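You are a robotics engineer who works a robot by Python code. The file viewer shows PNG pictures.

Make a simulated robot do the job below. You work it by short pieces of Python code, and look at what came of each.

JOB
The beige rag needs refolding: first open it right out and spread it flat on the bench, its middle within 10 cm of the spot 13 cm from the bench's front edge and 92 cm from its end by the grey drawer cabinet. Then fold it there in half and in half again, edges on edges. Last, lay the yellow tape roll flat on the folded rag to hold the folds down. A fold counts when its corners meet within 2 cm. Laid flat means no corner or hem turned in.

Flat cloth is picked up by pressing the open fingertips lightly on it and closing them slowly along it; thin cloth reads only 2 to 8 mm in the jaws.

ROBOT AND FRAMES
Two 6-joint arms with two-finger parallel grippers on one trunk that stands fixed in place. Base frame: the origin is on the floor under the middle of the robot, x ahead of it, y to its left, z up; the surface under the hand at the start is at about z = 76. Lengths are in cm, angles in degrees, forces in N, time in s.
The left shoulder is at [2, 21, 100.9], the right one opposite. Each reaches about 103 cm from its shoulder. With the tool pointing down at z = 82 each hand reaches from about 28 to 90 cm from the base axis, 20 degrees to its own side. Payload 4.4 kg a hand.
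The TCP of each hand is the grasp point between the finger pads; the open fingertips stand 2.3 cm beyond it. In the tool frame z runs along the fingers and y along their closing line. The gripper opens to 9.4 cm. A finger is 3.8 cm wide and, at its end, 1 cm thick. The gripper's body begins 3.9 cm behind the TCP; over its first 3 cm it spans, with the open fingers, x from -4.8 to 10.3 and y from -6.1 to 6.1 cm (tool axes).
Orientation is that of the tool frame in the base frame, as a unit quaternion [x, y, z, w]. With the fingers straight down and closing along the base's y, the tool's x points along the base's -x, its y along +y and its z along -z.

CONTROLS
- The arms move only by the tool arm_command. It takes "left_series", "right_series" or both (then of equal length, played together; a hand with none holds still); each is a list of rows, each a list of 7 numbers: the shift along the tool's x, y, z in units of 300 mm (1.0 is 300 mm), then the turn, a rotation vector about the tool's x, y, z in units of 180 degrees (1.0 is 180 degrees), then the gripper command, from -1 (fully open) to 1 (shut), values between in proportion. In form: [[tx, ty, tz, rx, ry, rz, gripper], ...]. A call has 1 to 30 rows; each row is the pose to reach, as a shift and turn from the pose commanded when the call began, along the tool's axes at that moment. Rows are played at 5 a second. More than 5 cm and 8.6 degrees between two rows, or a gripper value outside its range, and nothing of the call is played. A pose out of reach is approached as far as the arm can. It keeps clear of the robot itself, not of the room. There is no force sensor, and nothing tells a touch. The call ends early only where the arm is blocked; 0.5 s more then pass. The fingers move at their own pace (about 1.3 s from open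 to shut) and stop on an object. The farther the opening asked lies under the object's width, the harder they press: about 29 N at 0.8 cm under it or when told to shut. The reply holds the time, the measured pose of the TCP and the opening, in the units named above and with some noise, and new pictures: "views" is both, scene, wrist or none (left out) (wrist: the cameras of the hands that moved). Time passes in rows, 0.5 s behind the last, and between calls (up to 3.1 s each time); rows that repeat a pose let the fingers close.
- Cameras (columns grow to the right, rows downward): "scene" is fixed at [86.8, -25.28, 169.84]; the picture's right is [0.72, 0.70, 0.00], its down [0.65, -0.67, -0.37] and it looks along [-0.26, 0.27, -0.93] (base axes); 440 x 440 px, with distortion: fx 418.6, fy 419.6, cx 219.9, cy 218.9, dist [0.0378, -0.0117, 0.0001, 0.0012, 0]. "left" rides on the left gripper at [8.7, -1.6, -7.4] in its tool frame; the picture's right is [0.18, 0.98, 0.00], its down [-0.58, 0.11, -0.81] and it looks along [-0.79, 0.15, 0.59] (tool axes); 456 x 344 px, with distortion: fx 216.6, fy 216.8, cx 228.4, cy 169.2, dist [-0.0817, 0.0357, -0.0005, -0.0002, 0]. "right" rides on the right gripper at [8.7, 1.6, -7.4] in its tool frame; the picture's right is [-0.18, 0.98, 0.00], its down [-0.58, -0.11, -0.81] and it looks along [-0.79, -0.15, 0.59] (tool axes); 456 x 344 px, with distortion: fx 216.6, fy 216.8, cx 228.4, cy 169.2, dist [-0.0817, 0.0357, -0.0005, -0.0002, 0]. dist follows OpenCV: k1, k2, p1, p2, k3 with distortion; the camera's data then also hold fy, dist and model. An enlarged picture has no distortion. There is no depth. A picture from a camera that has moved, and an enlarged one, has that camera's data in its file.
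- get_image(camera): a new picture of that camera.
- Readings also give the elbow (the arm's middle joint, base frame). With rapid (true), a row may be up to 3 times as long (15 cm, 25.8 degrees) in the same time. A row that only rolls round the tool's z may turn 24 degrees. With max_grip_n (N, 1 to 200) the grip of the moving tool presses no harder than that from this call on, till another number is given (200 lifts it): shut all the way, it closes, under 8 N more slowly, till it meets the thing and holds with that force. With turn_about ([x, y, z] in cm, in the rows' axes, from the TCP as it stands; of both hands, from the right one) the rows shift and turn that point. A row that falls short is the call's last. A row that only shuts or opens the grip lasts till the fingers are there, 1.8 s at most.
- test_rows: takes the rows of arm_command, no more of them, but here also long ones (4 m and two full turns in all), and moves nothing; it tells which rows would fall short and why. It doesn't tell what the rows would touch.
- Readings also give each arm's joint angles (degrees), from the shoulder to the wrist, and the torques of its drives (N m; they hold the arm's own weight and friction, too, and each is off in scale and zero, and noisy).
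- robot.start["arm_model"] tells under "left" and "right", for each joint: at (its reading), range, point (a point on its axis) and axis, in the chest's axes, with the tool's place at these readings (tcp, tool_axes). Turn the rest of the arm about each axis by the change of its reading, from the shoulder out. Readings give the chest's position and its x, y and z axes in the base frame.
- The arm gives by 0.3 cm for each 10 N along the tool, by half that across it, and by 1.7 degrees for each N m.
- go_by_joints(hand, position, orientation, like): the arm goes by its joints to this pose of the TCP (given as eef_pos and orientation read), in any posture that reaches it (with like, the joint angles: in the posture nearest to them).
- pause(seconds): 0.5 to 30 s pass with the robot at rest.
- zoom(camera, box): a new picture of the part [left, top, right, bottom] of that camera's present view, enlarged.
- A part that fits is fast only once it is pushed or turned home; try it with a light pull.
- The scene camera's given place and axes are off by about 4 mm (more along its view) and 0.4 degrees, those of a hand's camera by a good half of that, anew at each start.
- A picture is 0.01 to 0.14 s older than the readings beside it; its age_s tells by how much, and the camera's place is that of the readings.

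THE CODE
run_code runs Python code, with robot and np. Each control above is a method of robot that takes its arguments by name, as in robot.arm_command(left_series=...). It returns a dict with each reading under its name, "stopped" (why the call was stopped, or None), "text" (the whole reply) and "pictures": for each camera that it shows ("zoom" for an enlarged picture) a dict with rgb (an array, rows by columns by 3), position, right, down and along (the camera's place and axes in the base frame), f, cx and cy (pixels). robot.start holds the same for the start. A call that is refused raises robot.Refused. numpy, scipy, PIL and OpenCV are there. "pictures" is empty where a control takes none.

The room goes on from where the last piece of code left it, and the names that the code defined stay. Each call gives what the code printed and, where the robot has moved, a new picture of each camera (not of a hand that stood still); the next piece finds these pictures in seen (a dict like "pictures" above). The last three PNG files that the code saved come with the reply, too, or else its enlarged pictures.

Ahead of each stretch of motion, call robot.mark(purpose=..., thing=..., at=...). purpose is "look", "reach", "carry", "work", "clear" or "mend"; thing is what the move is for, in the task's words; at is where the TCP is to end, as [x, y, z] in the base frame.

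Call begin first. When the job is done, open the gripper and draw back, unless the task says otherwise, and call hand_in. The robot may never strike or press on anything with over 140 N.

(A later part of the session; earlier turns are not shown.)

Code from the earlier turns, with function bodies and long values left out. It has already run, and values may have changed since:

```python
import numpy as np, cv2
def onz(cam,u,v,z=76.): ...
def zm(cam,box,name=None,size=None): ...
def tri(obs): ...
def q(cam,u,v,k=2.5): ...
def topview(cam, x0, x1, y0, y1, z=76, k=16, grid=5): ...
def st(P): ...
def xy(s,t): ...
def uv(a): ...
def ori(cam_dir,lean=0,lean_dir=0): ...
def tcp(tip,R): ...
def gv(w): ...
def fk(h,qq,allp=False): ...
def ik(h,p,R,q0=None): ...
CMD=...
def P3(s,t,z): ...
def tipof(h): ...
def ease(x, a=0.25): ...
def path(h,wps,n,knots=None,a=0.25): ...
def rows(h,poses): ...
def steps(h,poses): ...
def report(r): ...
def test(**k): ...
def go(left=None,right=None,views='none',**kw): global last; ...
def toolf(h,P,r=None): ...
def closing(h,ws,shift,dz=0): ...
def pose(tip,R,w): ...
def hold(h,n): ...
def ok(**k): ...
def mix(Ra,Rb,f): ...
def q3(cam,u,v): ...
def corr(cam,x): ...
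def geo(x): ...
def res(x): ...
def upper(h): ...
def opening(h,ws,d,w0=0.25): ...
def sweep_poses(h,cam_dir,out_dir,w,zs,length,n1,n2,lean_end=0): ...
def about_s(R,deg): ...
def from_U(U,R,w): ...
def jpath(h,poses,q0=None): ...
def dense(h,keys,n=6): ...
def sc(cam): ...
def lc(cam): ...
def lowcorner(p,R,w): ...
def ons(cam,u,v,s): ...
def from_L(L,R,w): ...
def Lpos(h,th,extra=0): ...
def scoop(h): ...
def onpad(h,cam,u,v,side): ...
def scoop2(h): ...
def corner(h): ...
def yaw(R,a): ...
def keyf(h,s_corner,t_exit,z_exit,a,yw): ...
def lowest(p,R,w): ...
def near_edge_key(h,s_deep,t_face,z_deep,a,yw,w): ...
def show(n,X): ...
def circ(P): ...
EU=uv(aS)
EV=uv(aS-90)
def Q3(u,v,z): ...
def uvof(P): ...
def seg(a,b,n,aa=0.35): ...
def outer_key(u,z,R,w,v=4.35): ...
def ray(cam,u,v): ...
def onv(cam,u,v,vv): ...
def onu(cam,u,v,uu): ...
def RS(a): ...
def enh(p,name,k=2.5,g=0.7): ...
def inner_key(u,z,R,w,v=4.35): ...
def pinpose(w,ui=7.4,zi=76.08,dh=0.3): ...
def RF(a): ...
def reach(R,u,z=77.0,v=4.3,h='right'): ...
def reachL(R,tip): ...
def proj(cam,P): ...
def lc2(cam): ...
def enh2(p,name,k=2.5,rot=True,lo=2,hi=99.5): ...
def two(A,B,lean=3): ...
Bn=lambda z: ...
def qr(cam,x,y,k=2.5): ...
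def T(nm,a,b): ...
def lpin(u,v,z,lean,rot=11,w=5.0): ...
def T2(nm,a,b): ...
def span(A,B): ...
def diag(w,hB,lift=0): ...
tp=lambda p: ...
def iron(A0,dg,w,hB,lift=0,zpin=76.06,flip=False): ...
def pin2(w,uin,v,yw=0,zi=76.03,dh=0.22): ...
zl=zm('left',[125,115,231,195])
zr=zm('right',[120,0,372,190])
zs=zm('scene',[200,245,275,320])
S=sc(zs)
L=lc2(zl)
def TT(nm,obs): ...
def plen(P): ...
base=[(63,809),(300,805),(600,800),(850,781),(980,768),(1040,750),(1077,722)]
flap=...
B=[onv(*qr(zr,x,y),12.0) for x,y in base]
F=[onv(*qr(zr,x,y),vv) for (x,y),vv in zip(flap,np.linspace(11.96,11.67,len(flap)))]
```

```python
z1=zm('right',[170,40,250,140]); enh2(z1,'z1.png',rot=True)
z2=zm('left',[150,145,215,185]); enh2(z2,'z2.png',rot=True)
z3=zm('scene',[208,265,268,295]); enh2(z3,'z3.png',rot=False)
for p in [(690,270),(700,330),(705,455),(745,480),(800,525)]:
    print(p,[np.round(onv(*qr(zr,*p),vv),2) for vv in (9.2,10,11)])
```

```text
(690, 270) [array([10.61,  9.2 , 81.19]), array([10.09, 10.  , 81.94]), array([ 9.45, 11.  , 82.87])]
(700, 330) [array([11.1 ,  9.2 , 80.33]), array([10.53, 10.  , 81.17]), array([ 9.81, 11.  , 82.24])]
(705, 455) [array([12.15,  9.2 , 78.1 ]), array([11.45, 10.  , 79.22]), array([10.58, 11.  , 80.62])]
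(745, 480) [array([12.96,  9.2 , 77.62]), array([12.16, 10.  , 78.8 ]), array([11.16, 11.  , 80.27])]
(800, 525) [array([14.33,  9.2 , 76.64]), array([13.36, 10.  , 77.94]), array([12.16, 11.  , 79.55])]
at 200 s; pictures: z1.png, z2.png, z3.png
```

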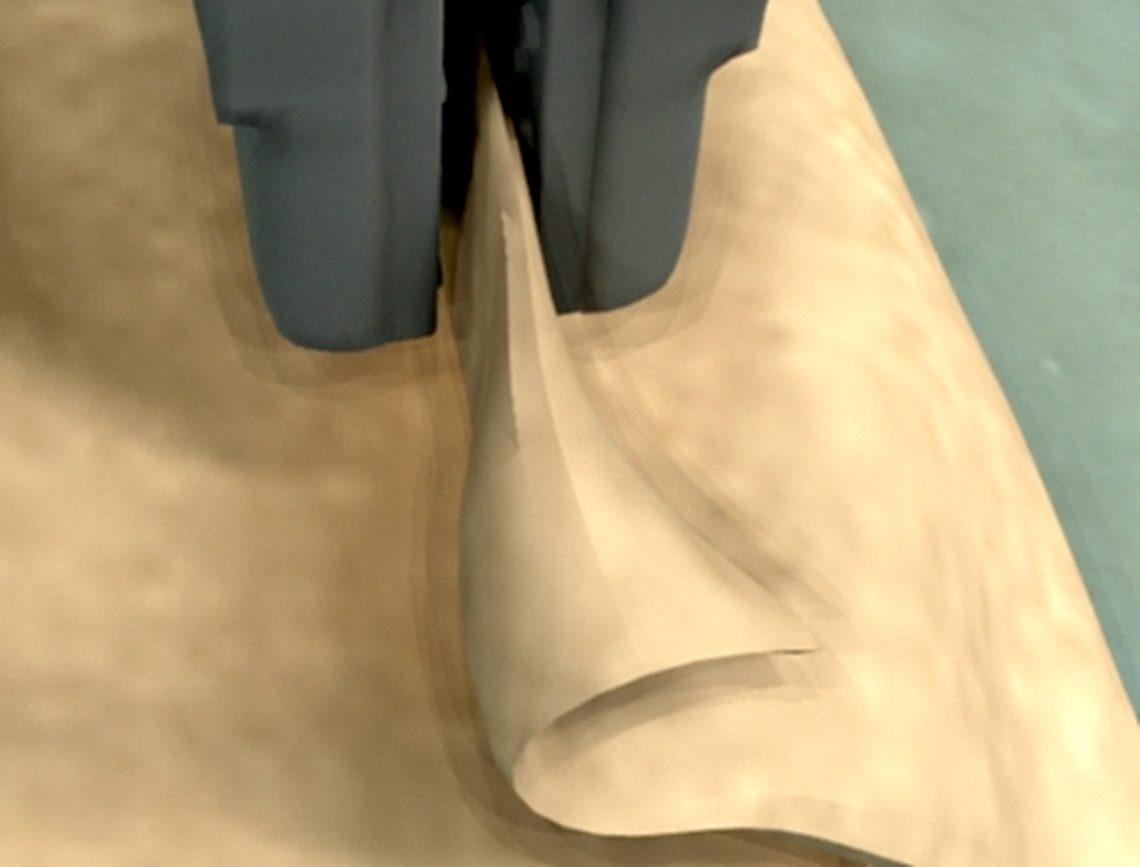

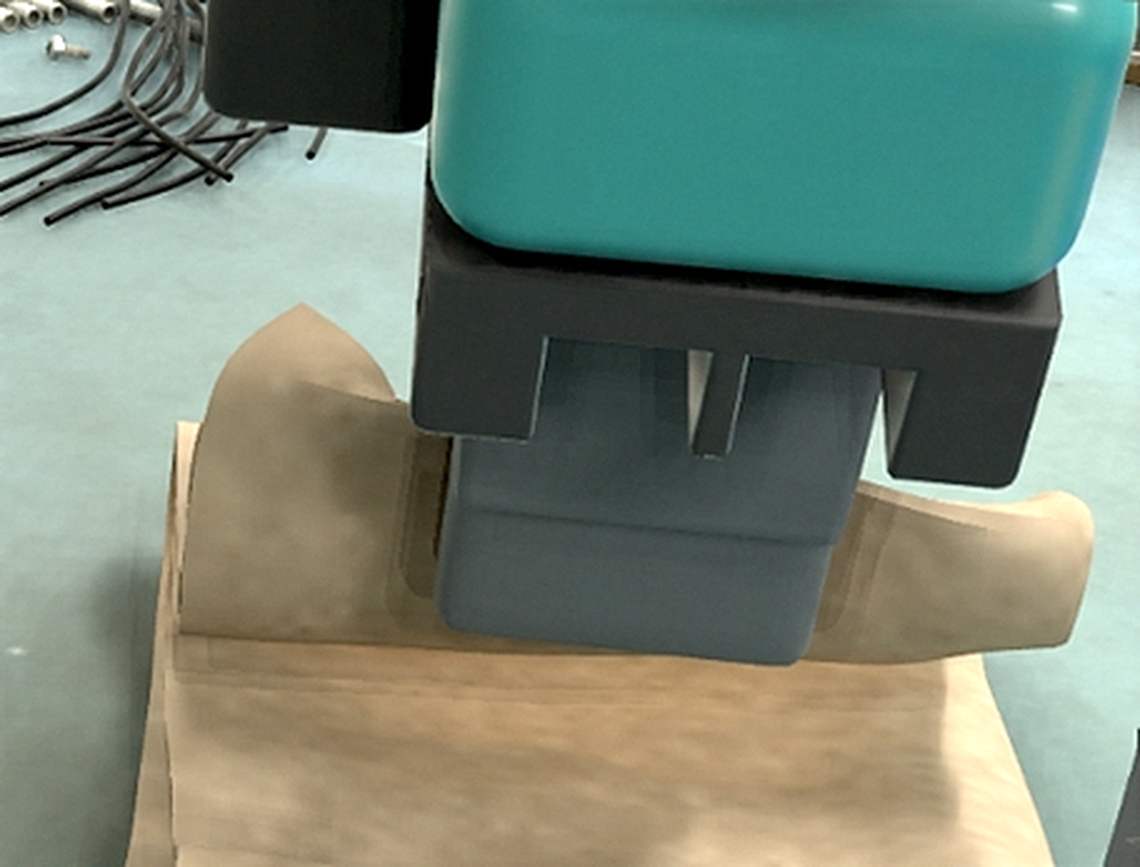

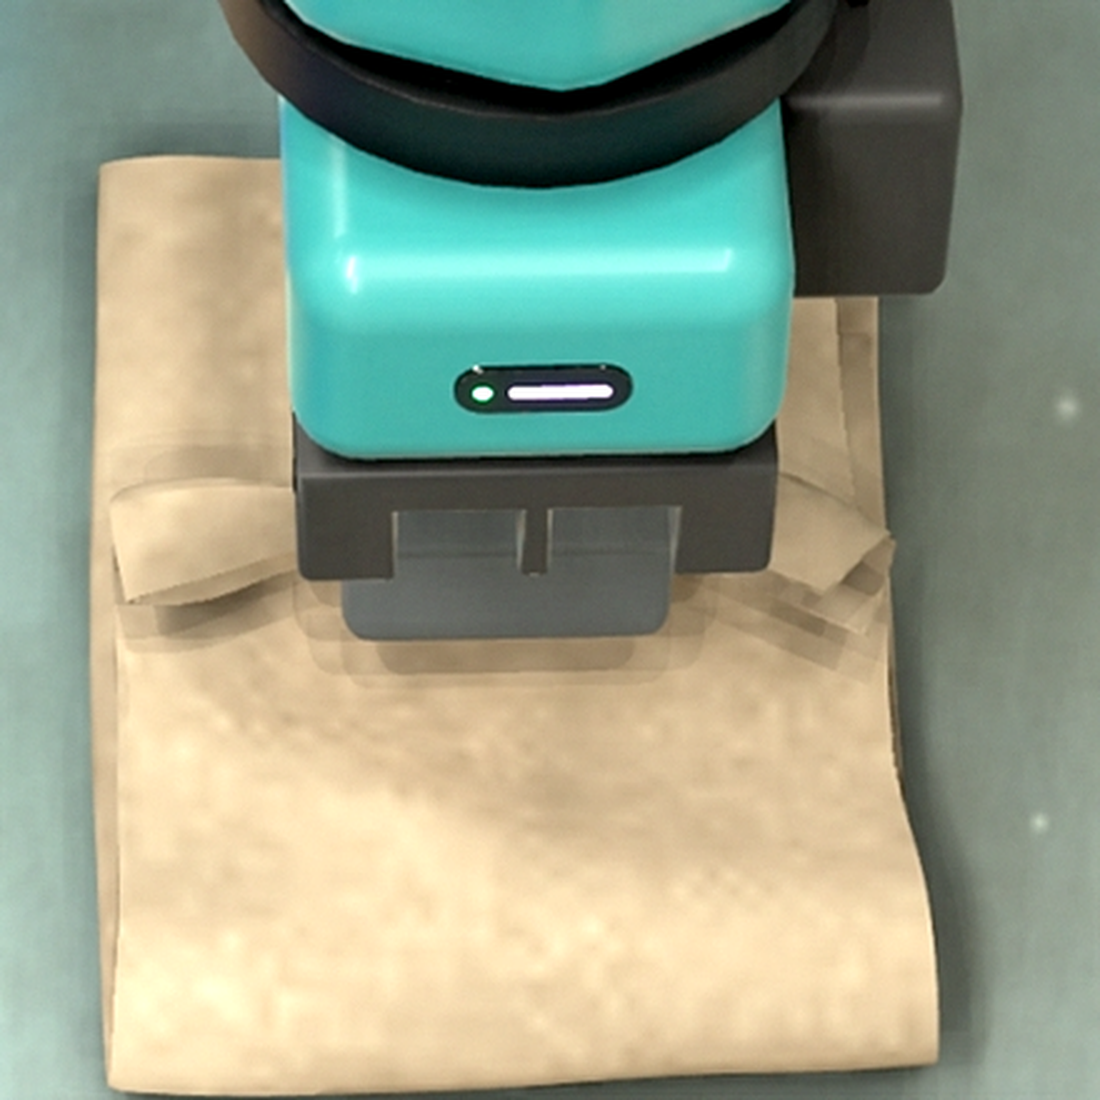

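```python
wps=[(Q3(10.0,7.33,78.65),RS(24),0.42),(Q3(8.9,7.36,78.0),RS(26),0.42),(Q3(8.5,7.38,77.5),RS(27),0.42)]
ps=path('right',wps,7)
if ok(left=hold('left',7),right=ps):
    robot.mark(purpose='work',thing='beige rag (second fold)',at=[float(x) for x in ps[-1][0]])
    go(right=ps)
zl=zm('left',[125,115,231,195]); enh2(zl,'zl.png',rot=True)
zr=zm('right',[70,0,342,205]); enh2(zr,'zr.png',rot=True)
zs=zm('scene',[200,245,275,320]); enh2(zs,'zs.png',rot=False,k=2)
```

```text
left max step [0. 0.]
right max step [0.69 1.01]
every row is in reach
stopped: None clock 201.9
left tip [58.13 15.94 88.53] err [-0.03 -0.06 -0.06] rot err [-0.05 -0.17 -0.2 ] w 9.04 tq [-10.03, -26.88, 0.27, -6.71, -0.54, -0.35, 0.05]
right tip [71.74 -5.18 77.46] err [ 0.14 -0.13 -0.04] rot err [-0.06  0.01 -0.11] w 0.43 tq [-11.44, -30.19, 2.23, -6.94, -0.56, 0.43, -0.14]
at 202 s; pictures: scene, right, zl.png, zr.png, zs.png
```

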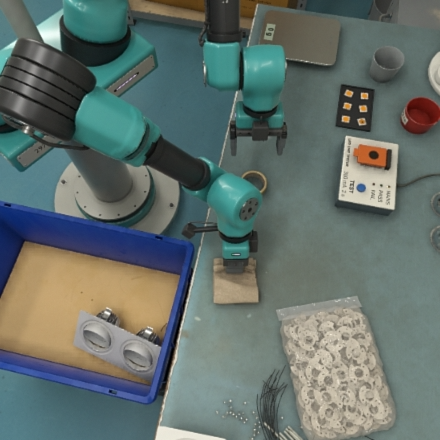

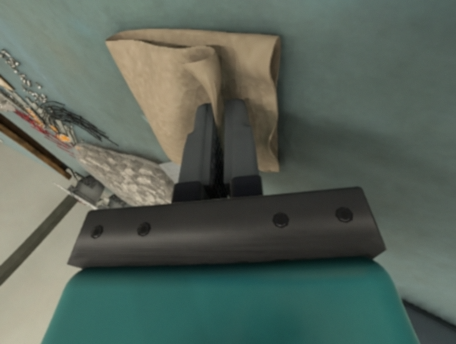

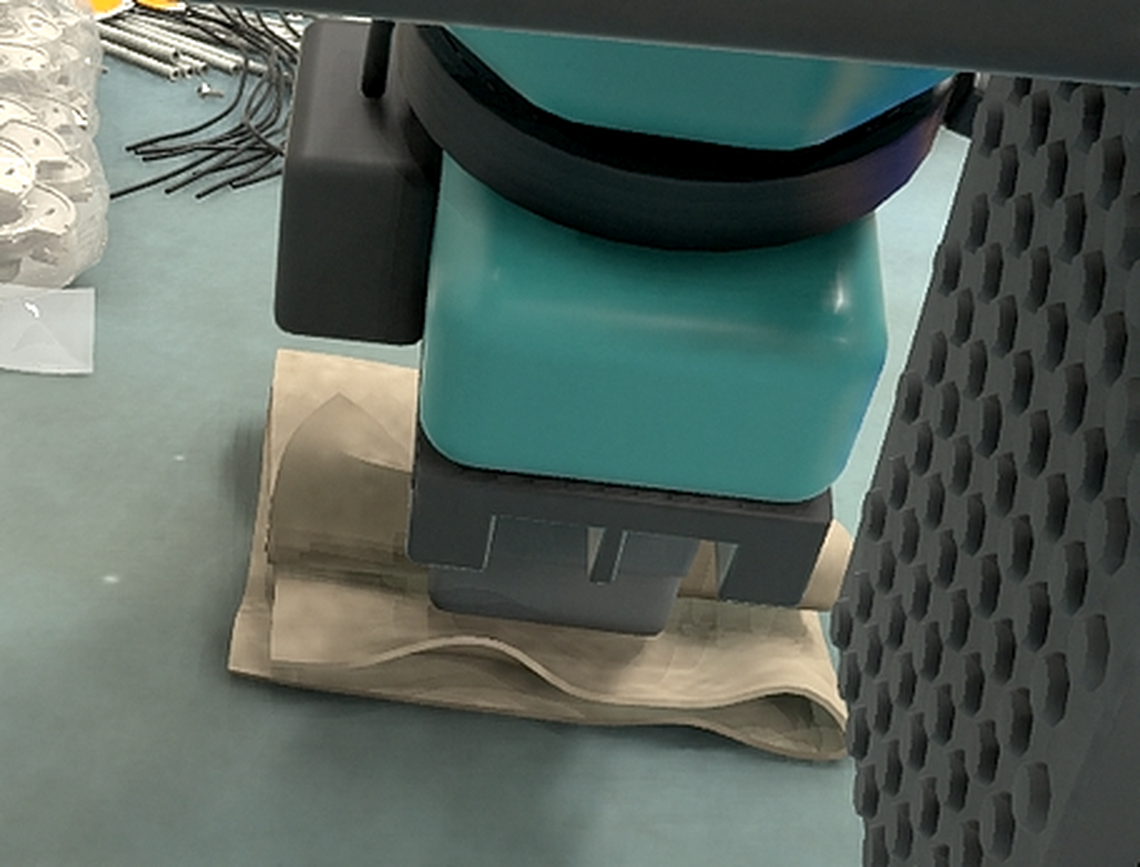

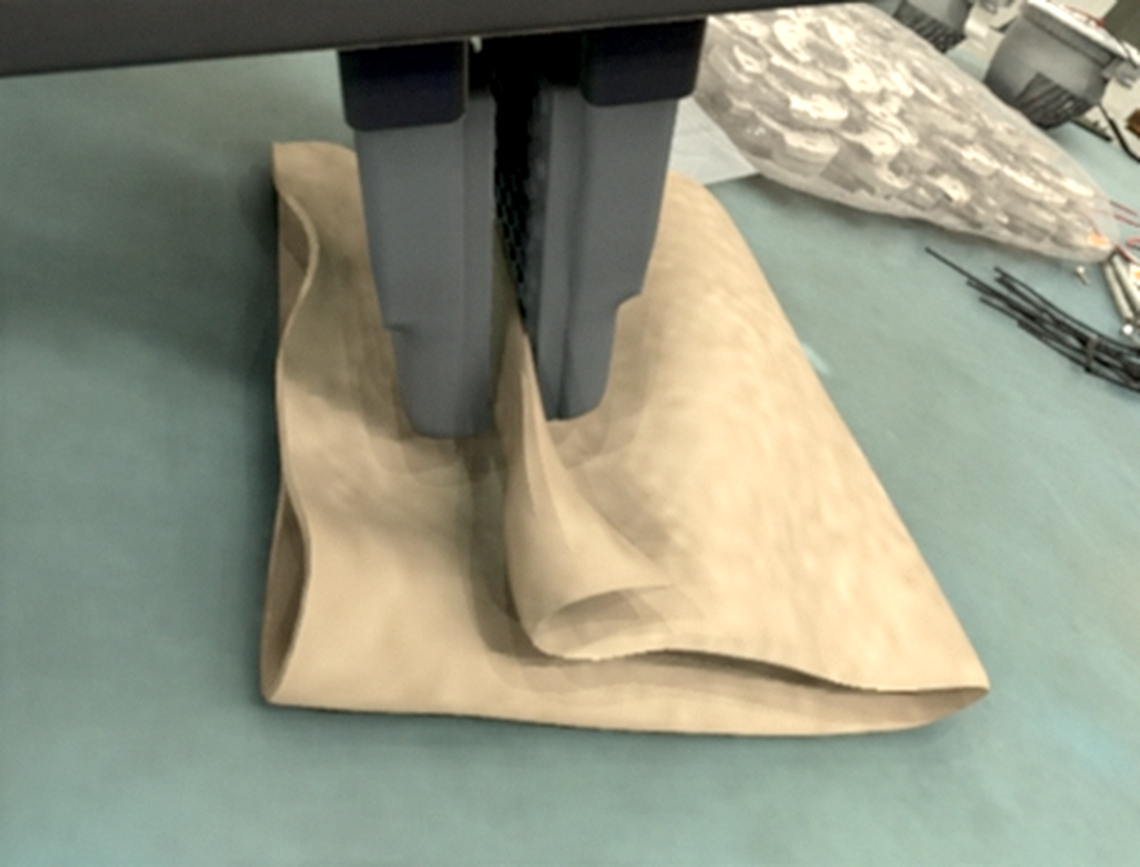

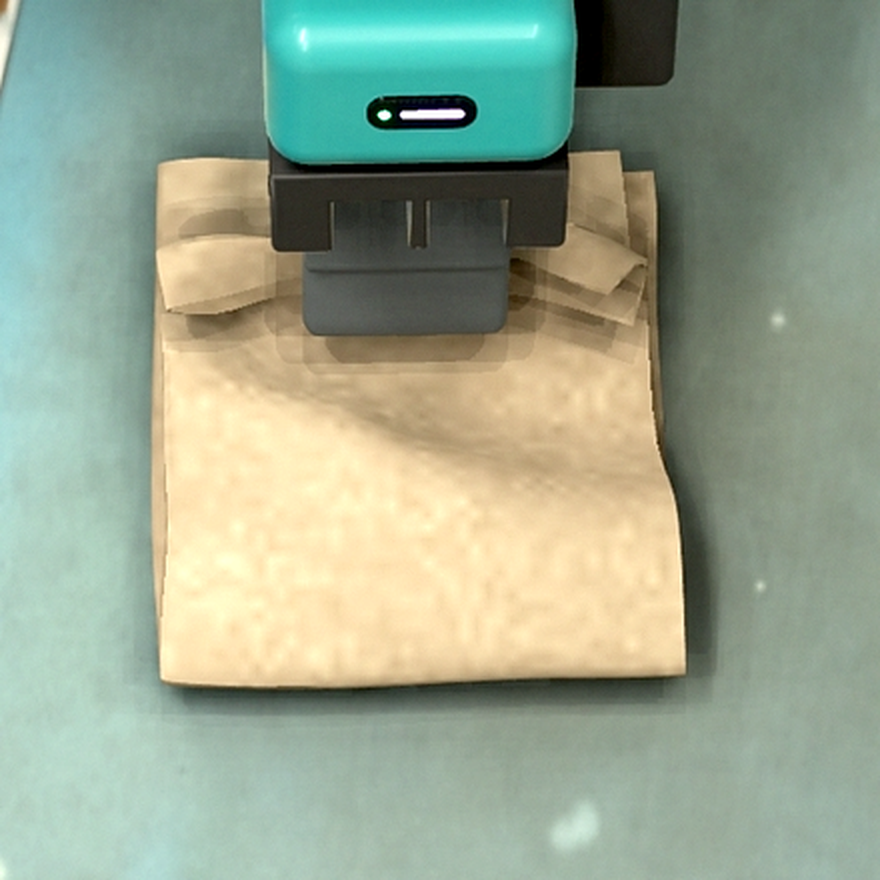

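```python
S=sc(zs); L=lc2(zl)
TT('base near',[q(S,159,163,2),qr(zr,268,700)])
TT('hinge near',[q(S,162,682,2),qr(zr,989,688)])
TT('hinge far',[q(S,686,675,2),qr(L,278,351)])
TT('flap near corner',[q(S,168,310,2),qr(zr,670,586)])
TT('flap near bend',[q(S,157,250,2),qr(zr,535,630)])
TT('top far',[q(S,619,151,2),qr(L,272,660),qr(zr,274,143)])
TT('bot far',[q(S,654,172,2),qr(L,229,668)])
TT('flap far in',[q(S,607,294,2),qr(L,340,394)])
```

```text
base near [ 5.72 12.03] 0.3 [0.03, 0.03]
hinge near [16.08 12.05] 1.0 [0.02, 0.02]
hinge far [16.17  2.27] 1.5 [0.09, 0.09]
flap near corner [ 9.28 11.86] 2.51 [0.03, 0.03]
flap near bend [ 7.92 12.06] 1.87 [0.02, 0.02]
top far [5.67 2.99] 0.61 [0.07, 0.1, 0.05]
bot far [5.97 2.3 ] 0.13 [0.1, 0.1]
flap far in [9.38 3.62] 3.68 [0.09, 0.09]
at 202 s; pictures: none, as the robot has not moved
```

```python
ps=[inner_key(u,75.97+h,RS(a),w,v=7.38) for u,h,a,w in [(8.68,1.7,24,0.8),(8.6,1.8,18,1.2),(8.45,1.8,12,1.8),(8.25,1.75,7,2.5),(8.0,1.65,4,3.2),(7.75,1.55,3,3.6),(7.6,1.5,3,3.6)]]
print([round(lowest(*p)-75.97,2) for p in ps])
if ok(left=hold('left',len(ps)),right=ps):
    robot.mark(purpose='work',thing='beige rag (second fold)',at=[float(x) for x in ps[-1][0]])
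    go(right=ps)
zl=zm('left',[125,115,231,195]); enh2(zl,'zl.png',rot=True)
zr=zm('right',[70,0,342,205]); enh2(zr,'zr.png',rot=True)
zs=zm('scene',[200,245,275,320]); enh2(zs,'zs.png',rot=False,k=2)
```

```text
[np.float64(1.01), np.float64(1.15), np.float64(1.24), np.float64(1.34), np.float64(1.36), np.float64(1.31), np.float64(1.26)]
left max step [0. 0.]
right max step [0.49 6.  ]
every row is in reach
stopped: None clock 203.5
left tip [58.13 15.94 88.53] err [-0.03 -0.06 -0.06] rot err [-0.05 -0.17 -0.2 ] w 9.04 tq [-9.76, -27.01, -0.08, -6.63, -0.55, -0.37, 0.06]
right tip [69.92 -3.19 77.34] err [ 0.22 -0.04 -0.03] rot err [-0.15 -0.18 -0.03] w 3.54 tq [-11.74, -30.81, 2.38, -7.85, -0.78, 0.11, -0.23]
at 204 s; pictures: scene, right, zl.png, zr.png, zs.png
```

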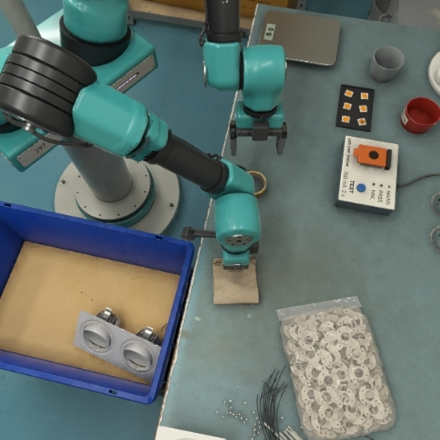

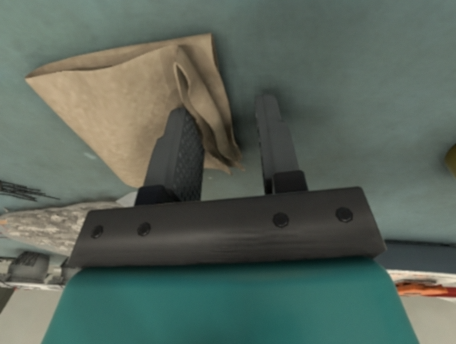

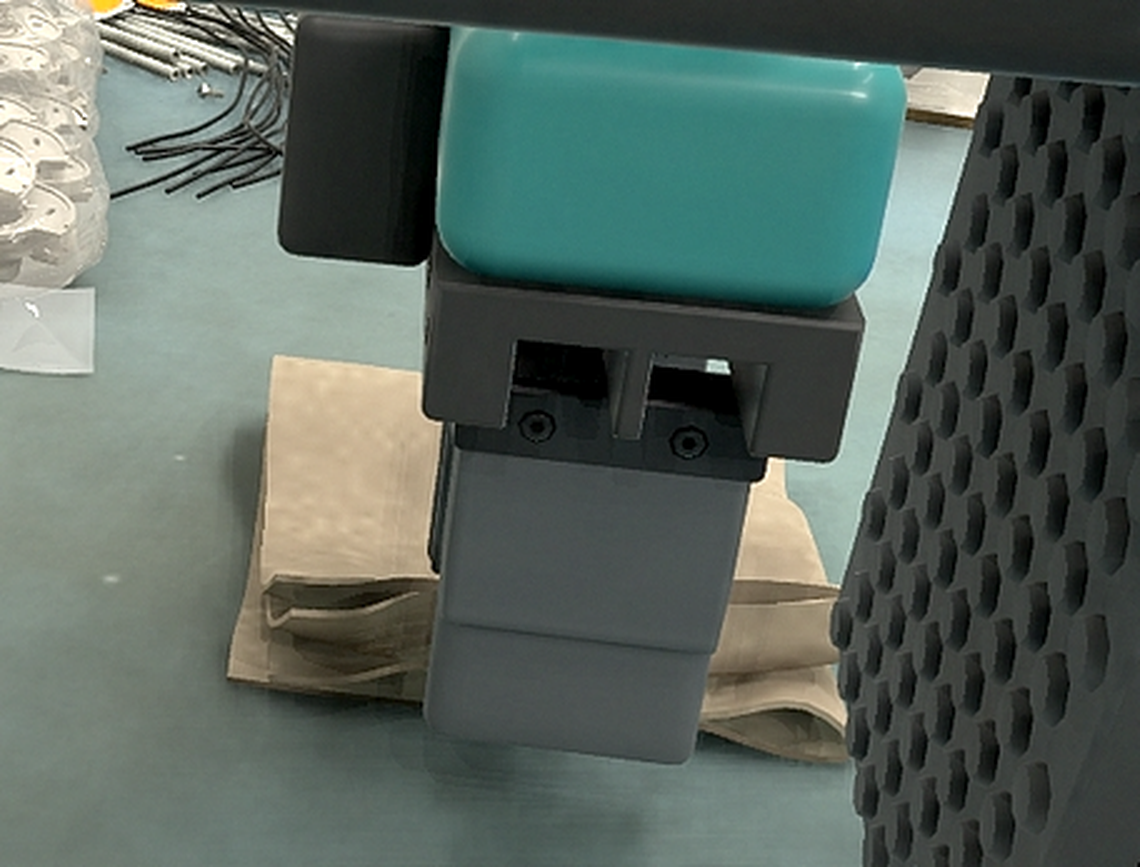

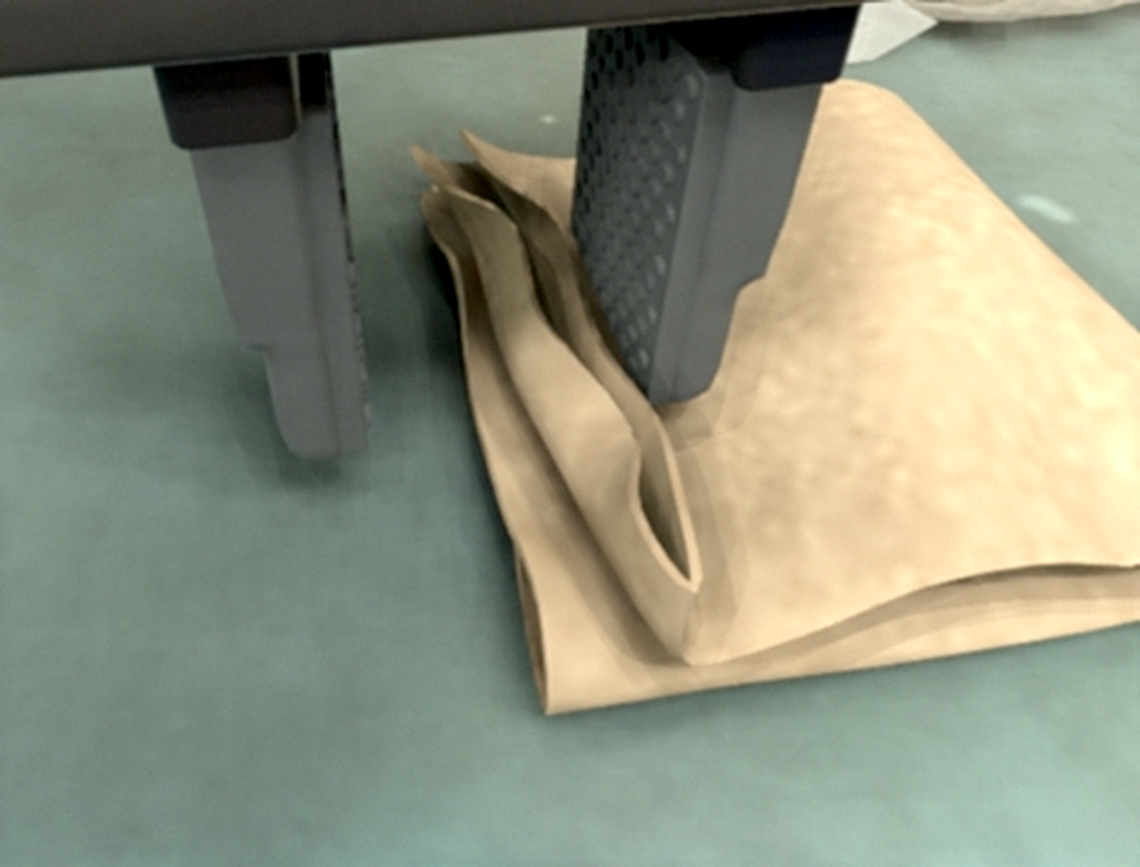

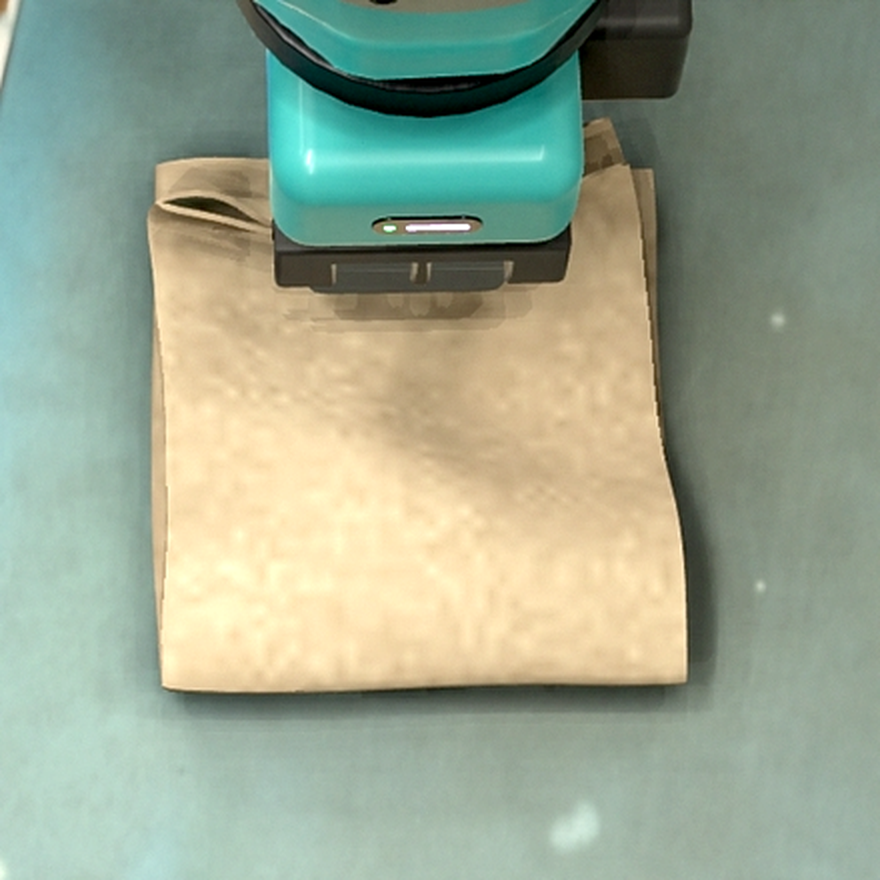

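```python
S=sc(zs); L=lc2(zl)
TT('base near',[q(S,157,164,2),qr(zr,547,712)])
TT('flap near corner',[q(S,158,203,2),qr(zr,696,590)])
TT('flap near bend',[q(S,149,215,2),qr(zr,690,663)])
TT('outer far',[q(S,628,164,2),qr(zr,463,130),qr(L,272,577)])
TT('inner far',[q(S,609,119,2),qr(zr,414,147),qr(L,272,624)])
TT('bot far',[q(S,653,169,2),qr(L,229,677)])
TT('hinge far',[q(S,687,681,2),qr(L,274,356)])
z1=zm('right',[140,15,260,185]); enh2(z1,'z1.png',rot=True)
z2=zm('left',[190,120,225,150]); enh2(z2,'z2.png',rot=True)
```

```text
base near [ 5.73 12.08] 0.24 [0.04, 0.04]
flap near corner [ 7.1  12.02] 2.3 [0.02, 0.02]
flap near bend [ 7.1  12.26] 1.35 [0.07, 0.07]
outer far [6.31 2.89] 1.75 [0.05, 0.07, 0.07]
inner far [5.33 3.08] 1.5 [0.1, 0.13, 0.11]
bot far [5.88 2.31] 0.02 [0.1, 0.1]
hinge far [16.26  2.22] 1.34 [0.06, 0.06]
at 204 s; pictures: z1.png, z2.png
```

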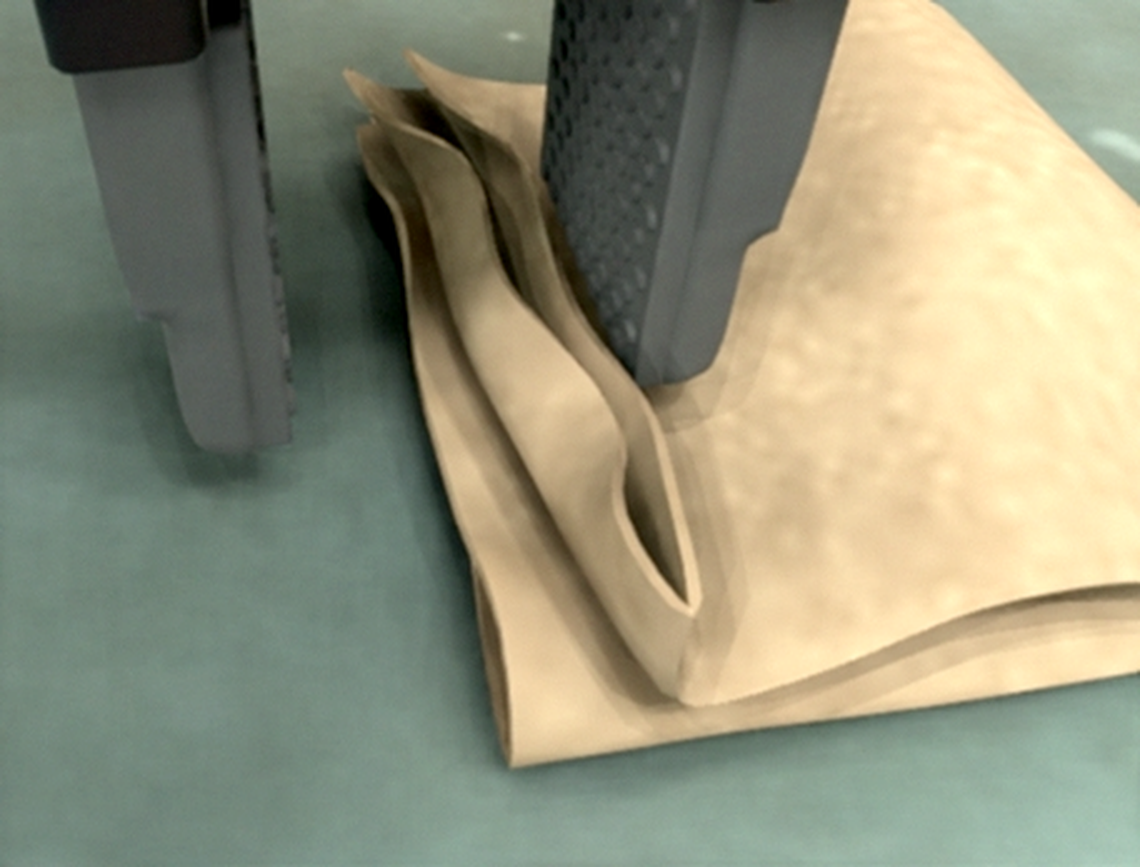

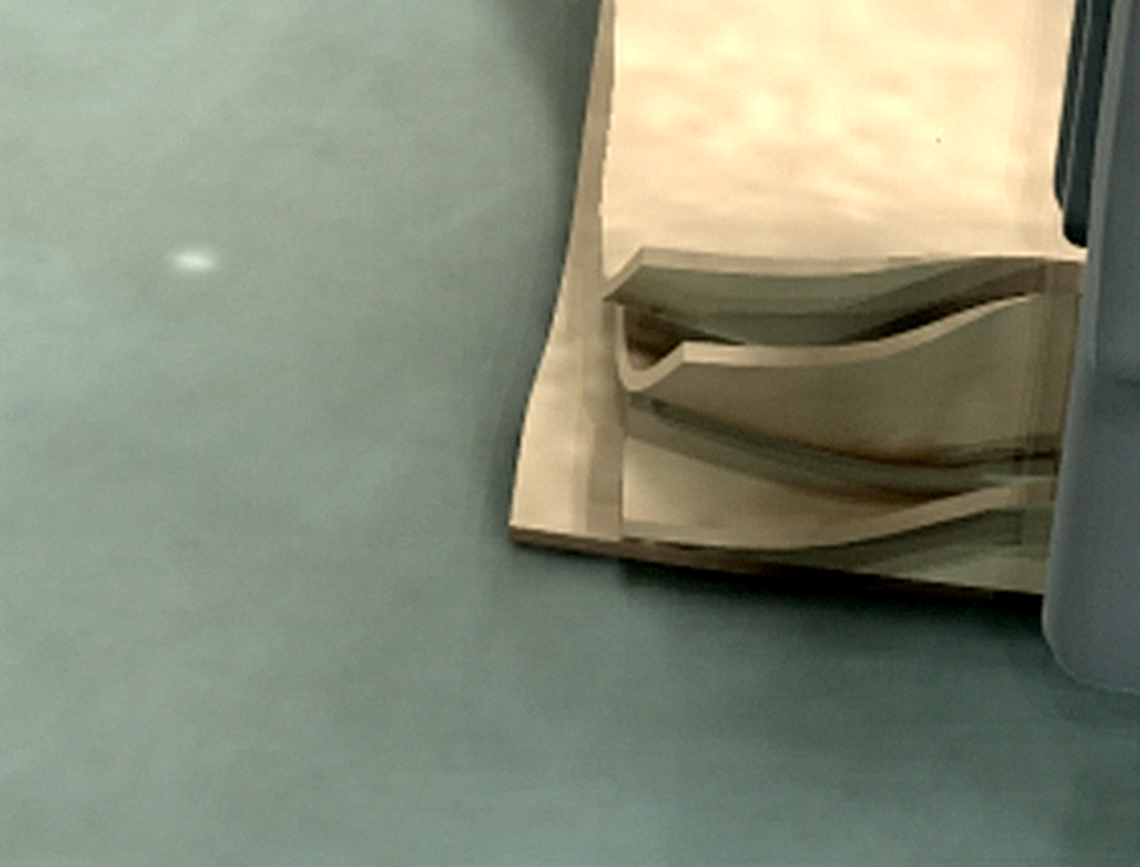

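```python
A0=(11.2,10.0); dg=(-1,0)
p1=iron(A0,dg,1.6,0.72,lift=2.3,zpin=76.28); p2=iron(A0,dg,1.6,0.72,zpin=76.28)
t0=tipof('right')
wps=[(t0+np.array([0,0,1.5])+0.25*EU+0.2*EV,CMD['right']['R'],3.6),(Q3(8.3,8.8,79.5),mix(CMD['right']['R'],p1[1],0.5),2.4),(tp(p1),p1[1],1.6),(tp(p2),p2[1],1.6)]
ps=path('right',wps,12,knots=[0.22,0.45,0.68,1.0])
sw=[iron(A0,dg,w,h,zpin=76.28) for w,h in [(2.1,0.72),(2.7,0.7),(3.3,0.66),(3.9,0.6),(4.4,0.55),(4.9,0.5)]]
for p in ps+sw:
    y=p[1][:,1]*np.sign(p[1][:,1]@EU); t=tp(p)
    print(np.round(uvof(t-y*p[2]/2),2),round((t-y*p[2]/2)[2]-75.97,2),'|',np.round(uvof(t+y*p[2]/2),2),round((t+y*p[2]/2)[2]-75.97,2),p[2])
ok(left=hold('left',len(ps+sw)),right=ps+sw)
```

```text
[4.01 7.38] 1.47 | [7.6  7.38] 1.66 3.6
[4.04 7.41] 1.93 | [7.63 7.41] 2.12 3.6
[4.16 7.5 ] 2.56 | [7.75 7.5 ] 2.75 3.6
[4.57 7.77] 3.07 | [8.17 7.77] 3.19 3.6
[6.26 8.43] 3.48 | [8.98 8.43] 3.46 2.718840579710145
[7.73 9.11] 3.53 | [9.96 9.11] 3.43 2.226086956521739
[8.97 9.82] 3.19 | [11.19  9.82] 3.0 2.226086956521739
[ 9.6 10. ] 2.67 | [11.2 10. ] 2.49 1.6
[ 9.6 10. ] 1.97 | [11.2 10. ] 1.8 1.6
[ 9.6 10. ] 1.24 | [11.2 10. ] 1.07 1.6
[ 9.6 10. ] 0.74 | [11.2 10. ] 0.57 1.6
[ 9.6 10. ] 0.57 | [11.2 10. ] 0.4 1.6
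[ 9.1 10. ] 0.57 | [11.2 10. ] 0.38 2.11
[ 8.5 10. ] 0.55 | [11.2 10. ] 0.36 2.71
[ 7.9 10. ] 0.51 | [11.2 10. ] 0.35 3.3
[ 7.3 10. ] 0.45 | [11.2 10. ] 0.33 3.9
[ 6.8 10. ] 0.4 | [11.2 10. ] 0.32 4.4
[ 6.3 10. ] 0.35 | [11.2 10. ] 0.32 4.9
left max step [0. 0.]
right max step [1.56 2.22]
every row is in reach
at 204 s; pictures: scene
```

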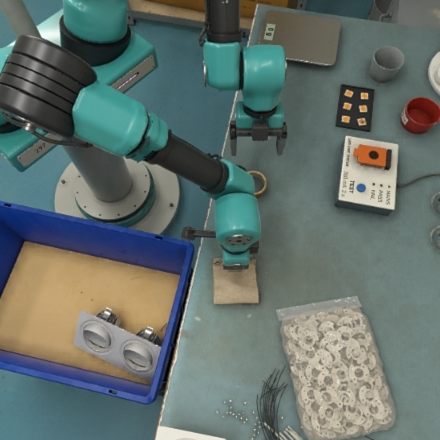

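```python
robot.mark(purpose='work',thing='beige rag (smooth the folded flap)',at=[float(x) for x in sw[-1][0]])
go(right=ps+sw)
zl=zm('left',[125,115,231,195]); enh2(zl,'zl.png',rot=True)
zr=zm('right',[70,30,342,235]); enh2(zr,'zr.png',rot=True)
zs=zm('scene',[200,245,275,320]); enh2(zs,'zs.png',rot=False,k=2)
```

```text
stopped: None clock 207.4
left tip [58.13 15.94 88.53] err [-0.03 -0.06 -0.06] rot err [-0.05 -0.17 -0.2 ] w 9.04 tq [-9.95, -27.09, 0.09, -6.55, -0.58, -0.4, 0.12]
right tip [70.07 -7.21 76.34] err [ 0.14 -0.13  0.04] rot err [ 0.09 -0.   -0.33] w 4.9 tq [-11.14, -27.67, 2.25, -5.9, -0.15, 0.05, -0.24]
at 207 s; pictures: scene, right, zl.png, zr.png, zs.png
```

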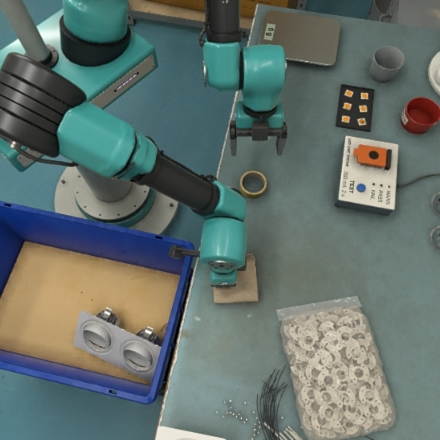

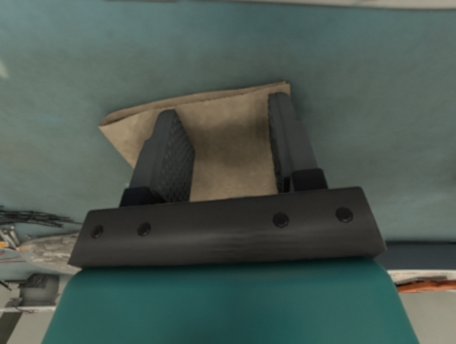

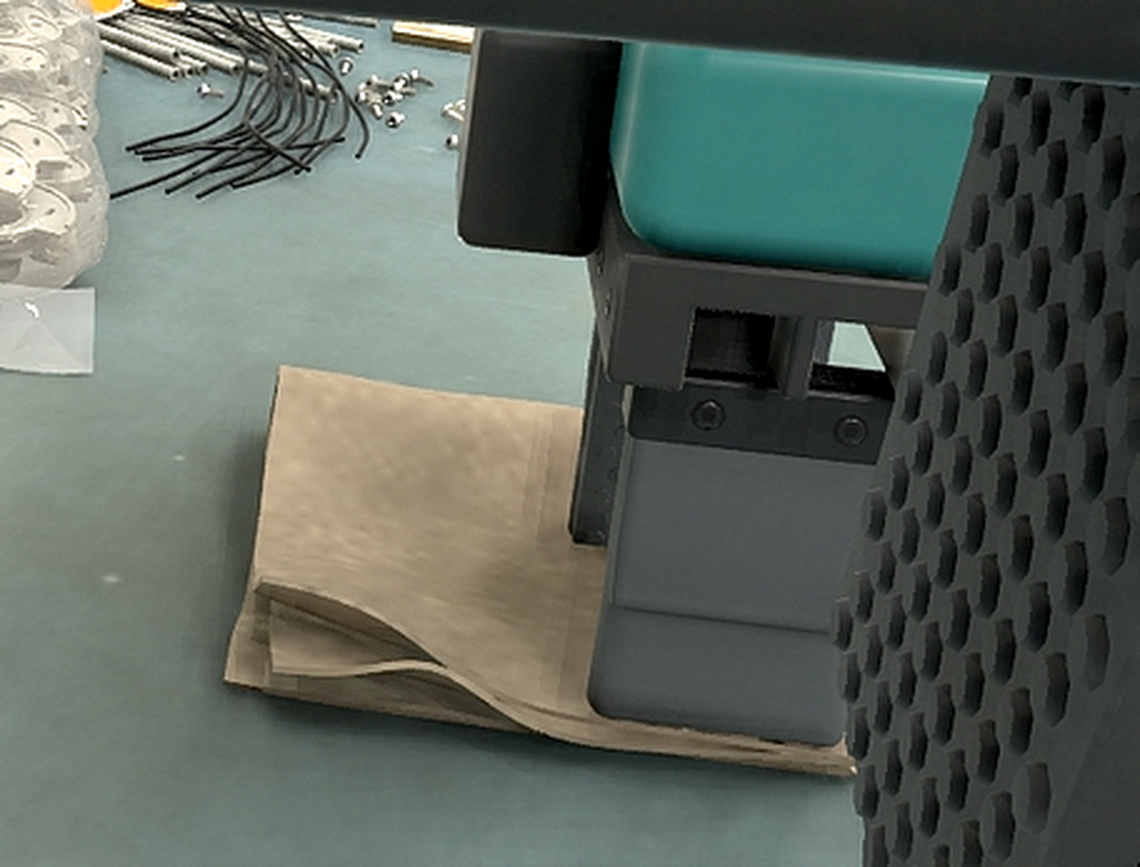

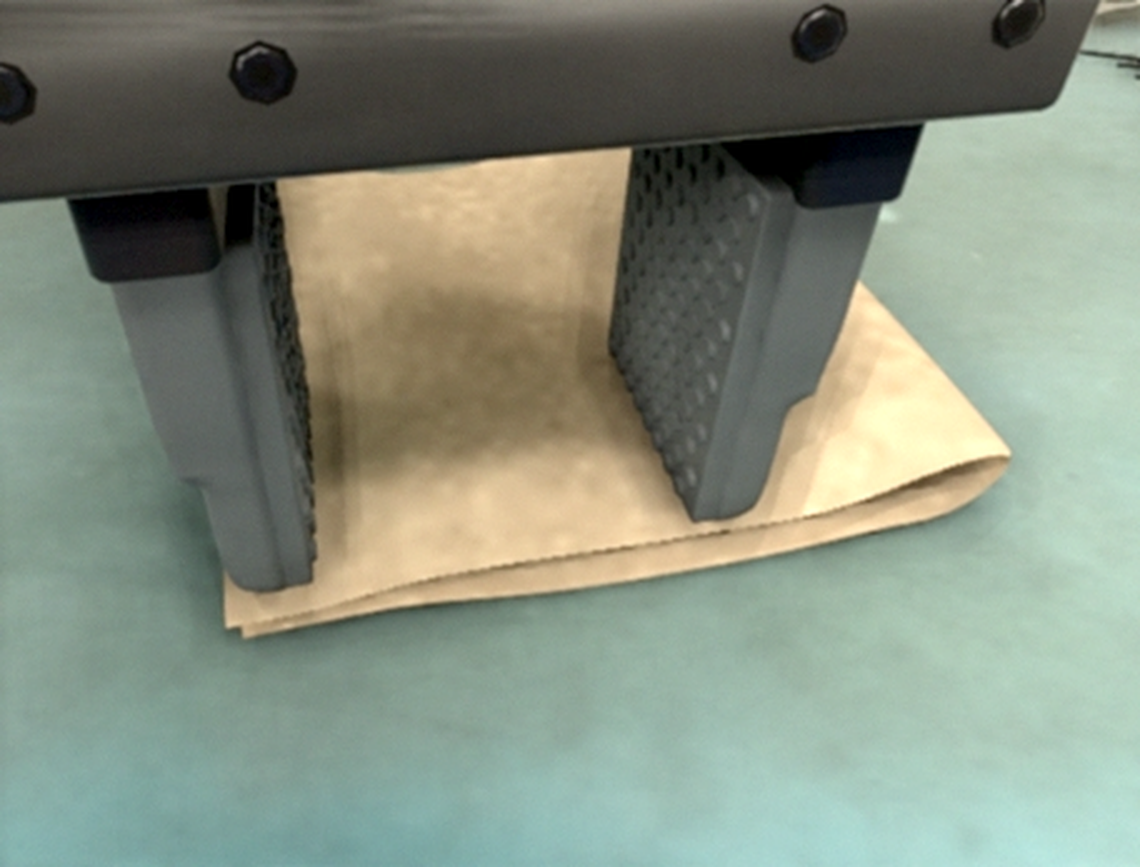

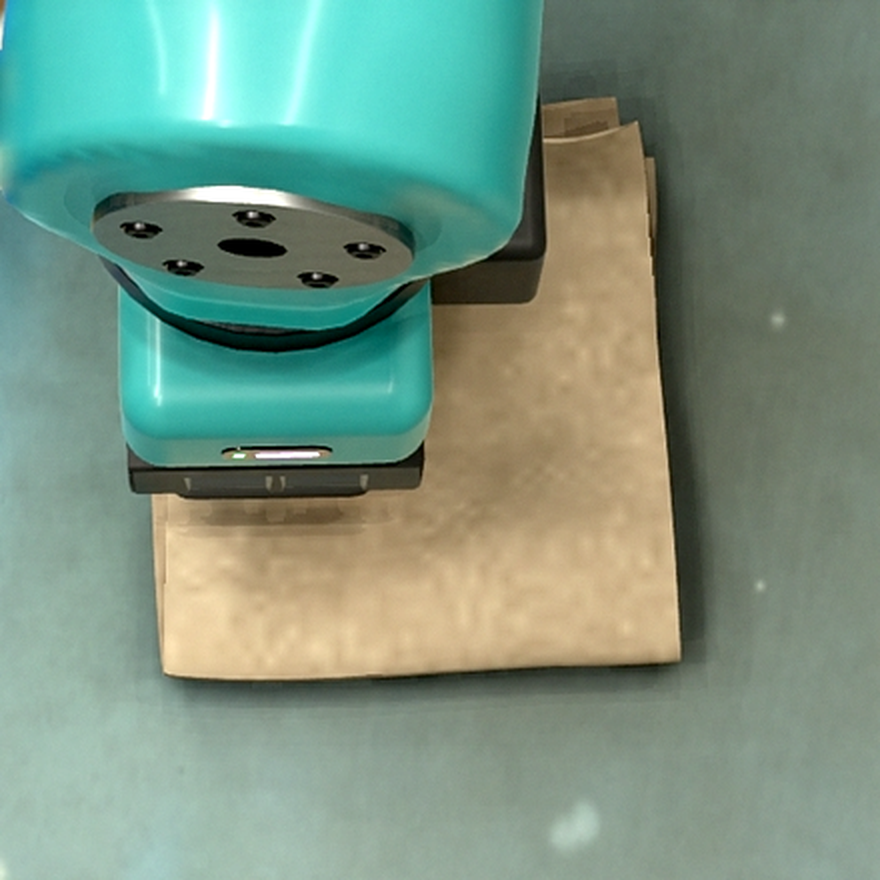

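```python
S=sc(zs); L=lc2(zl)
a=TT('outer far',[q(S,638,121,2),qr(L,262,578)])
b=TT('inner far',[q(S,616,97,2),qr(L,273,667)])
c=TT('bot far',[q(S,654,157,2),qr(L,224,682)])
TT('hinge far',[q(S,680,660,2),qr(L,281,367)])
TT('hinge near',[q(S,165,675,2),qr(zr,1011,456)])
print('near flap',np.round(uvof(onz(*qr(zr,225,627),76.35)),2),'near base',np.round(uvof(onz(*qr(zr,243,637),76.1)),2))
print(np.linalg.norm(a-b),np.linalg.norm(a-c),np.linalg.norm(b-c))
z2=zm('left',[170,120,220,152]); enh2(z2,'z2.png',rot=True)
```

```text
outer far [5.51 2.73] 2.09 [0.08, 0.08]
inner far [4.68 3.05] 1.01 [0.08, 0.08]
bot far [5.64 2.27] 0.05 [0.08, 0.08]
hinge far [15.85  2.36] 1.29 [0.1, 0.1]
hinge near [15.97 12.01] 1.0 [0.04, 0.04]
near flap [ 5.34 12.2 ] near base [ 5.51 12.21]
1.3958673636827115 2.0871477342244082 1.561819467120863
at 207 s; pictures: z2.png
```

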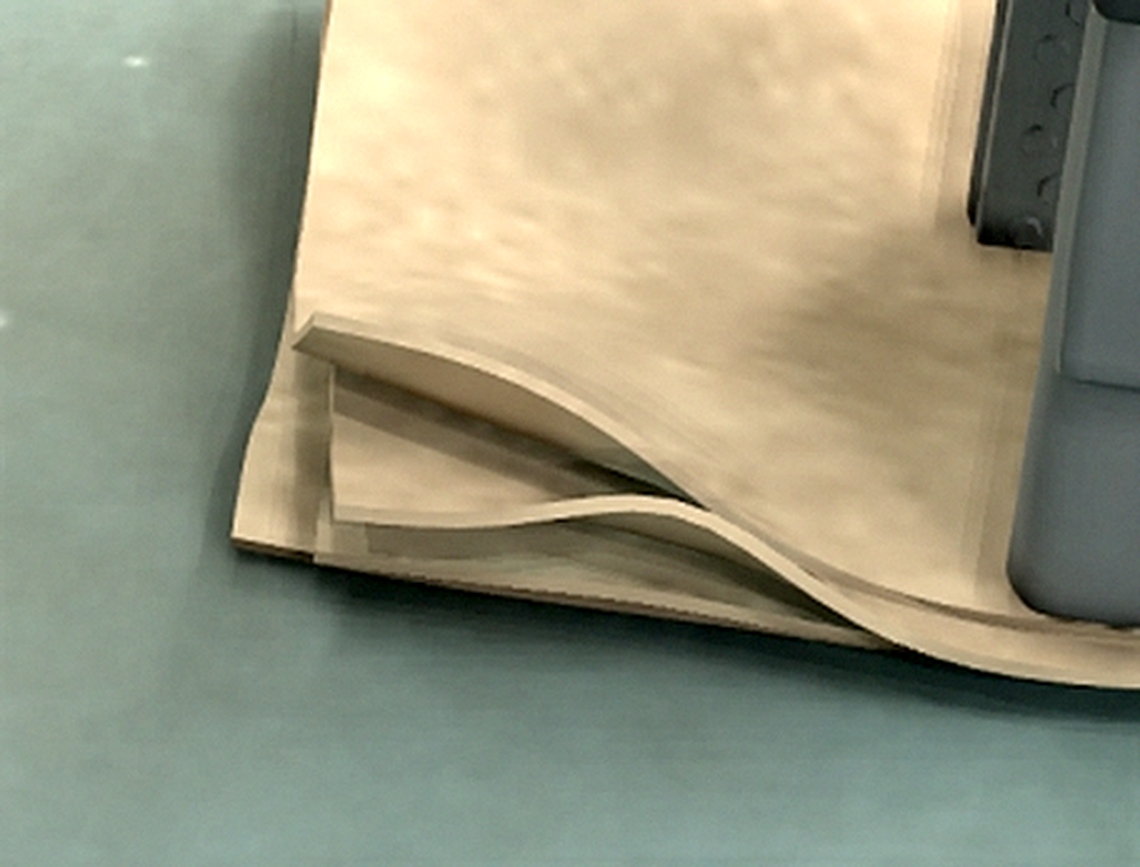

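```python
A1=(11.0,4.75)
pa=iron((11.2,9.8),dg,4.9,0.5,lift=1.1,zpin=76.28)
pb=iron((11.15,7.6),dg,2.8,0.6,lift=1.8,zpin=76.28)
p1=iron(A1,dg,1.6,0.72,lift=1.4,zpin=76.28); p2=iron(A1,dg,1.6,0.72,zpin=76.28)
ps=path('right',[(tp(p),p[1],p[2]) for p in (pa,pb,p1,p2)],11,knots=[0.22,0.47,0.72,1.0])
sw=[iron(A1,dg,w,h,zpin=76.28) for w,h in [(2.1,0.72),(2.7,0.7),(3.3,0.66),(3.9,0.6),(4.4,0.55),(4.85,0.5)]]
for p in ps+sw:
    y=p[1][:,1]*np.sign(p[1][:,1]@EU); t=tp(p)
    print(np.round(uvof(t-y*p[2]/2),2),round((t-y*p[2]/2)[2]-75.97,2),'|',np.round(uvof(t+y*p[2]/2),2),round((t+y*p[2]/2)[2]-75.97,2),p[2])
if ok(left=hold('left',len(ps+sw)),right=ps+sw):
    robot.mark(purpose='work',thing='beige rag (smooth the folded flap)',at=[float(x) for x in sw[-1][0]])
    go(right=ps+sw)
zl=zm('left',[125,115,231,195]); enh2(zl,'zl.png',rot=True)
zr=zm('right',[70,0,342,205]); enh2(zr,'zr.png',rot=True)
zs=zm('scene',[200,245,275,320]); enh2(zs,'zs.png',rot=False,k=2)
```

```text
[ 6.3 10. ] 0.48 | [11.2 10. ] 0.44 4.9
[6.3  9.96] 0.84 | [11.2   9.96] 0.81 4.9
[6.3  9.84] 1.36 | [11.2   9.84] 1.32 4.9
[6.98 9.22] 1.87 | [11.05  9.22] 1.79 4.075272727272727
[8.1  7.91] 2.23 | [11.16  7.91] 2.12 3.057090909090909
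[8.82 6.39] 2.22 | [11.19  6.39] 2.07 2.3687151515151514
[9.01 4.88] 2.07 | [11.37  4.88] 1.84 2.3687151515151514
[9.4  4.75] 1.71 | [11.    4.75] 1.54 1.61
[9.4  4.75] 1.15 | [11.    4.75] 0.98 1.61
[9.4  4.75] 0.72 | [11.    4.75] 0.55 1.61
[9.4  4.75] 0.57 | [11.    4.75] 0.4 1.61
[8.9  4.75] 0.57 | [11.    4.75] 0.38 2.11
[8.3  4.75] 0.55 | [11.    4.75] 0.36 2.71
[7.7  4.75] 0.51 | [11.    4.75] 0.35 3.3
[7.1  4.75] 0.45 | [11.    4.75] 0.33 3.9
[6.6  4.75] 0.4 | [11.    4.75] 0.32 4.4
[6.15 4.75] 0.35 | [11.    4.75] 0.32 4.85
left max step [0. 0.]
right max step [1.59 1.92]
every row is in reach
stopped: None clock 211.2
left tip [58.13 15.93 88.54] err [-0.03 -0.07 -0.05] rot err [-0.05 -0.17 -0.2 ] w 9.04 tq [-10.02, -27.21, 0.23, -6.11, -0.58, -0.45, 0.12]
right tip [73.6  -3.25 76.43] err [ 0.08 -0.01  0.13] rot err [-0.12 -0.09 -0.18] w 4.84 tq [-12.41, -29.82, 2.41, -6.75, -0.35, 0.0, -0.17]
at 211 s; pictures: scene, right, zl.png, zr.png, zs.png
```

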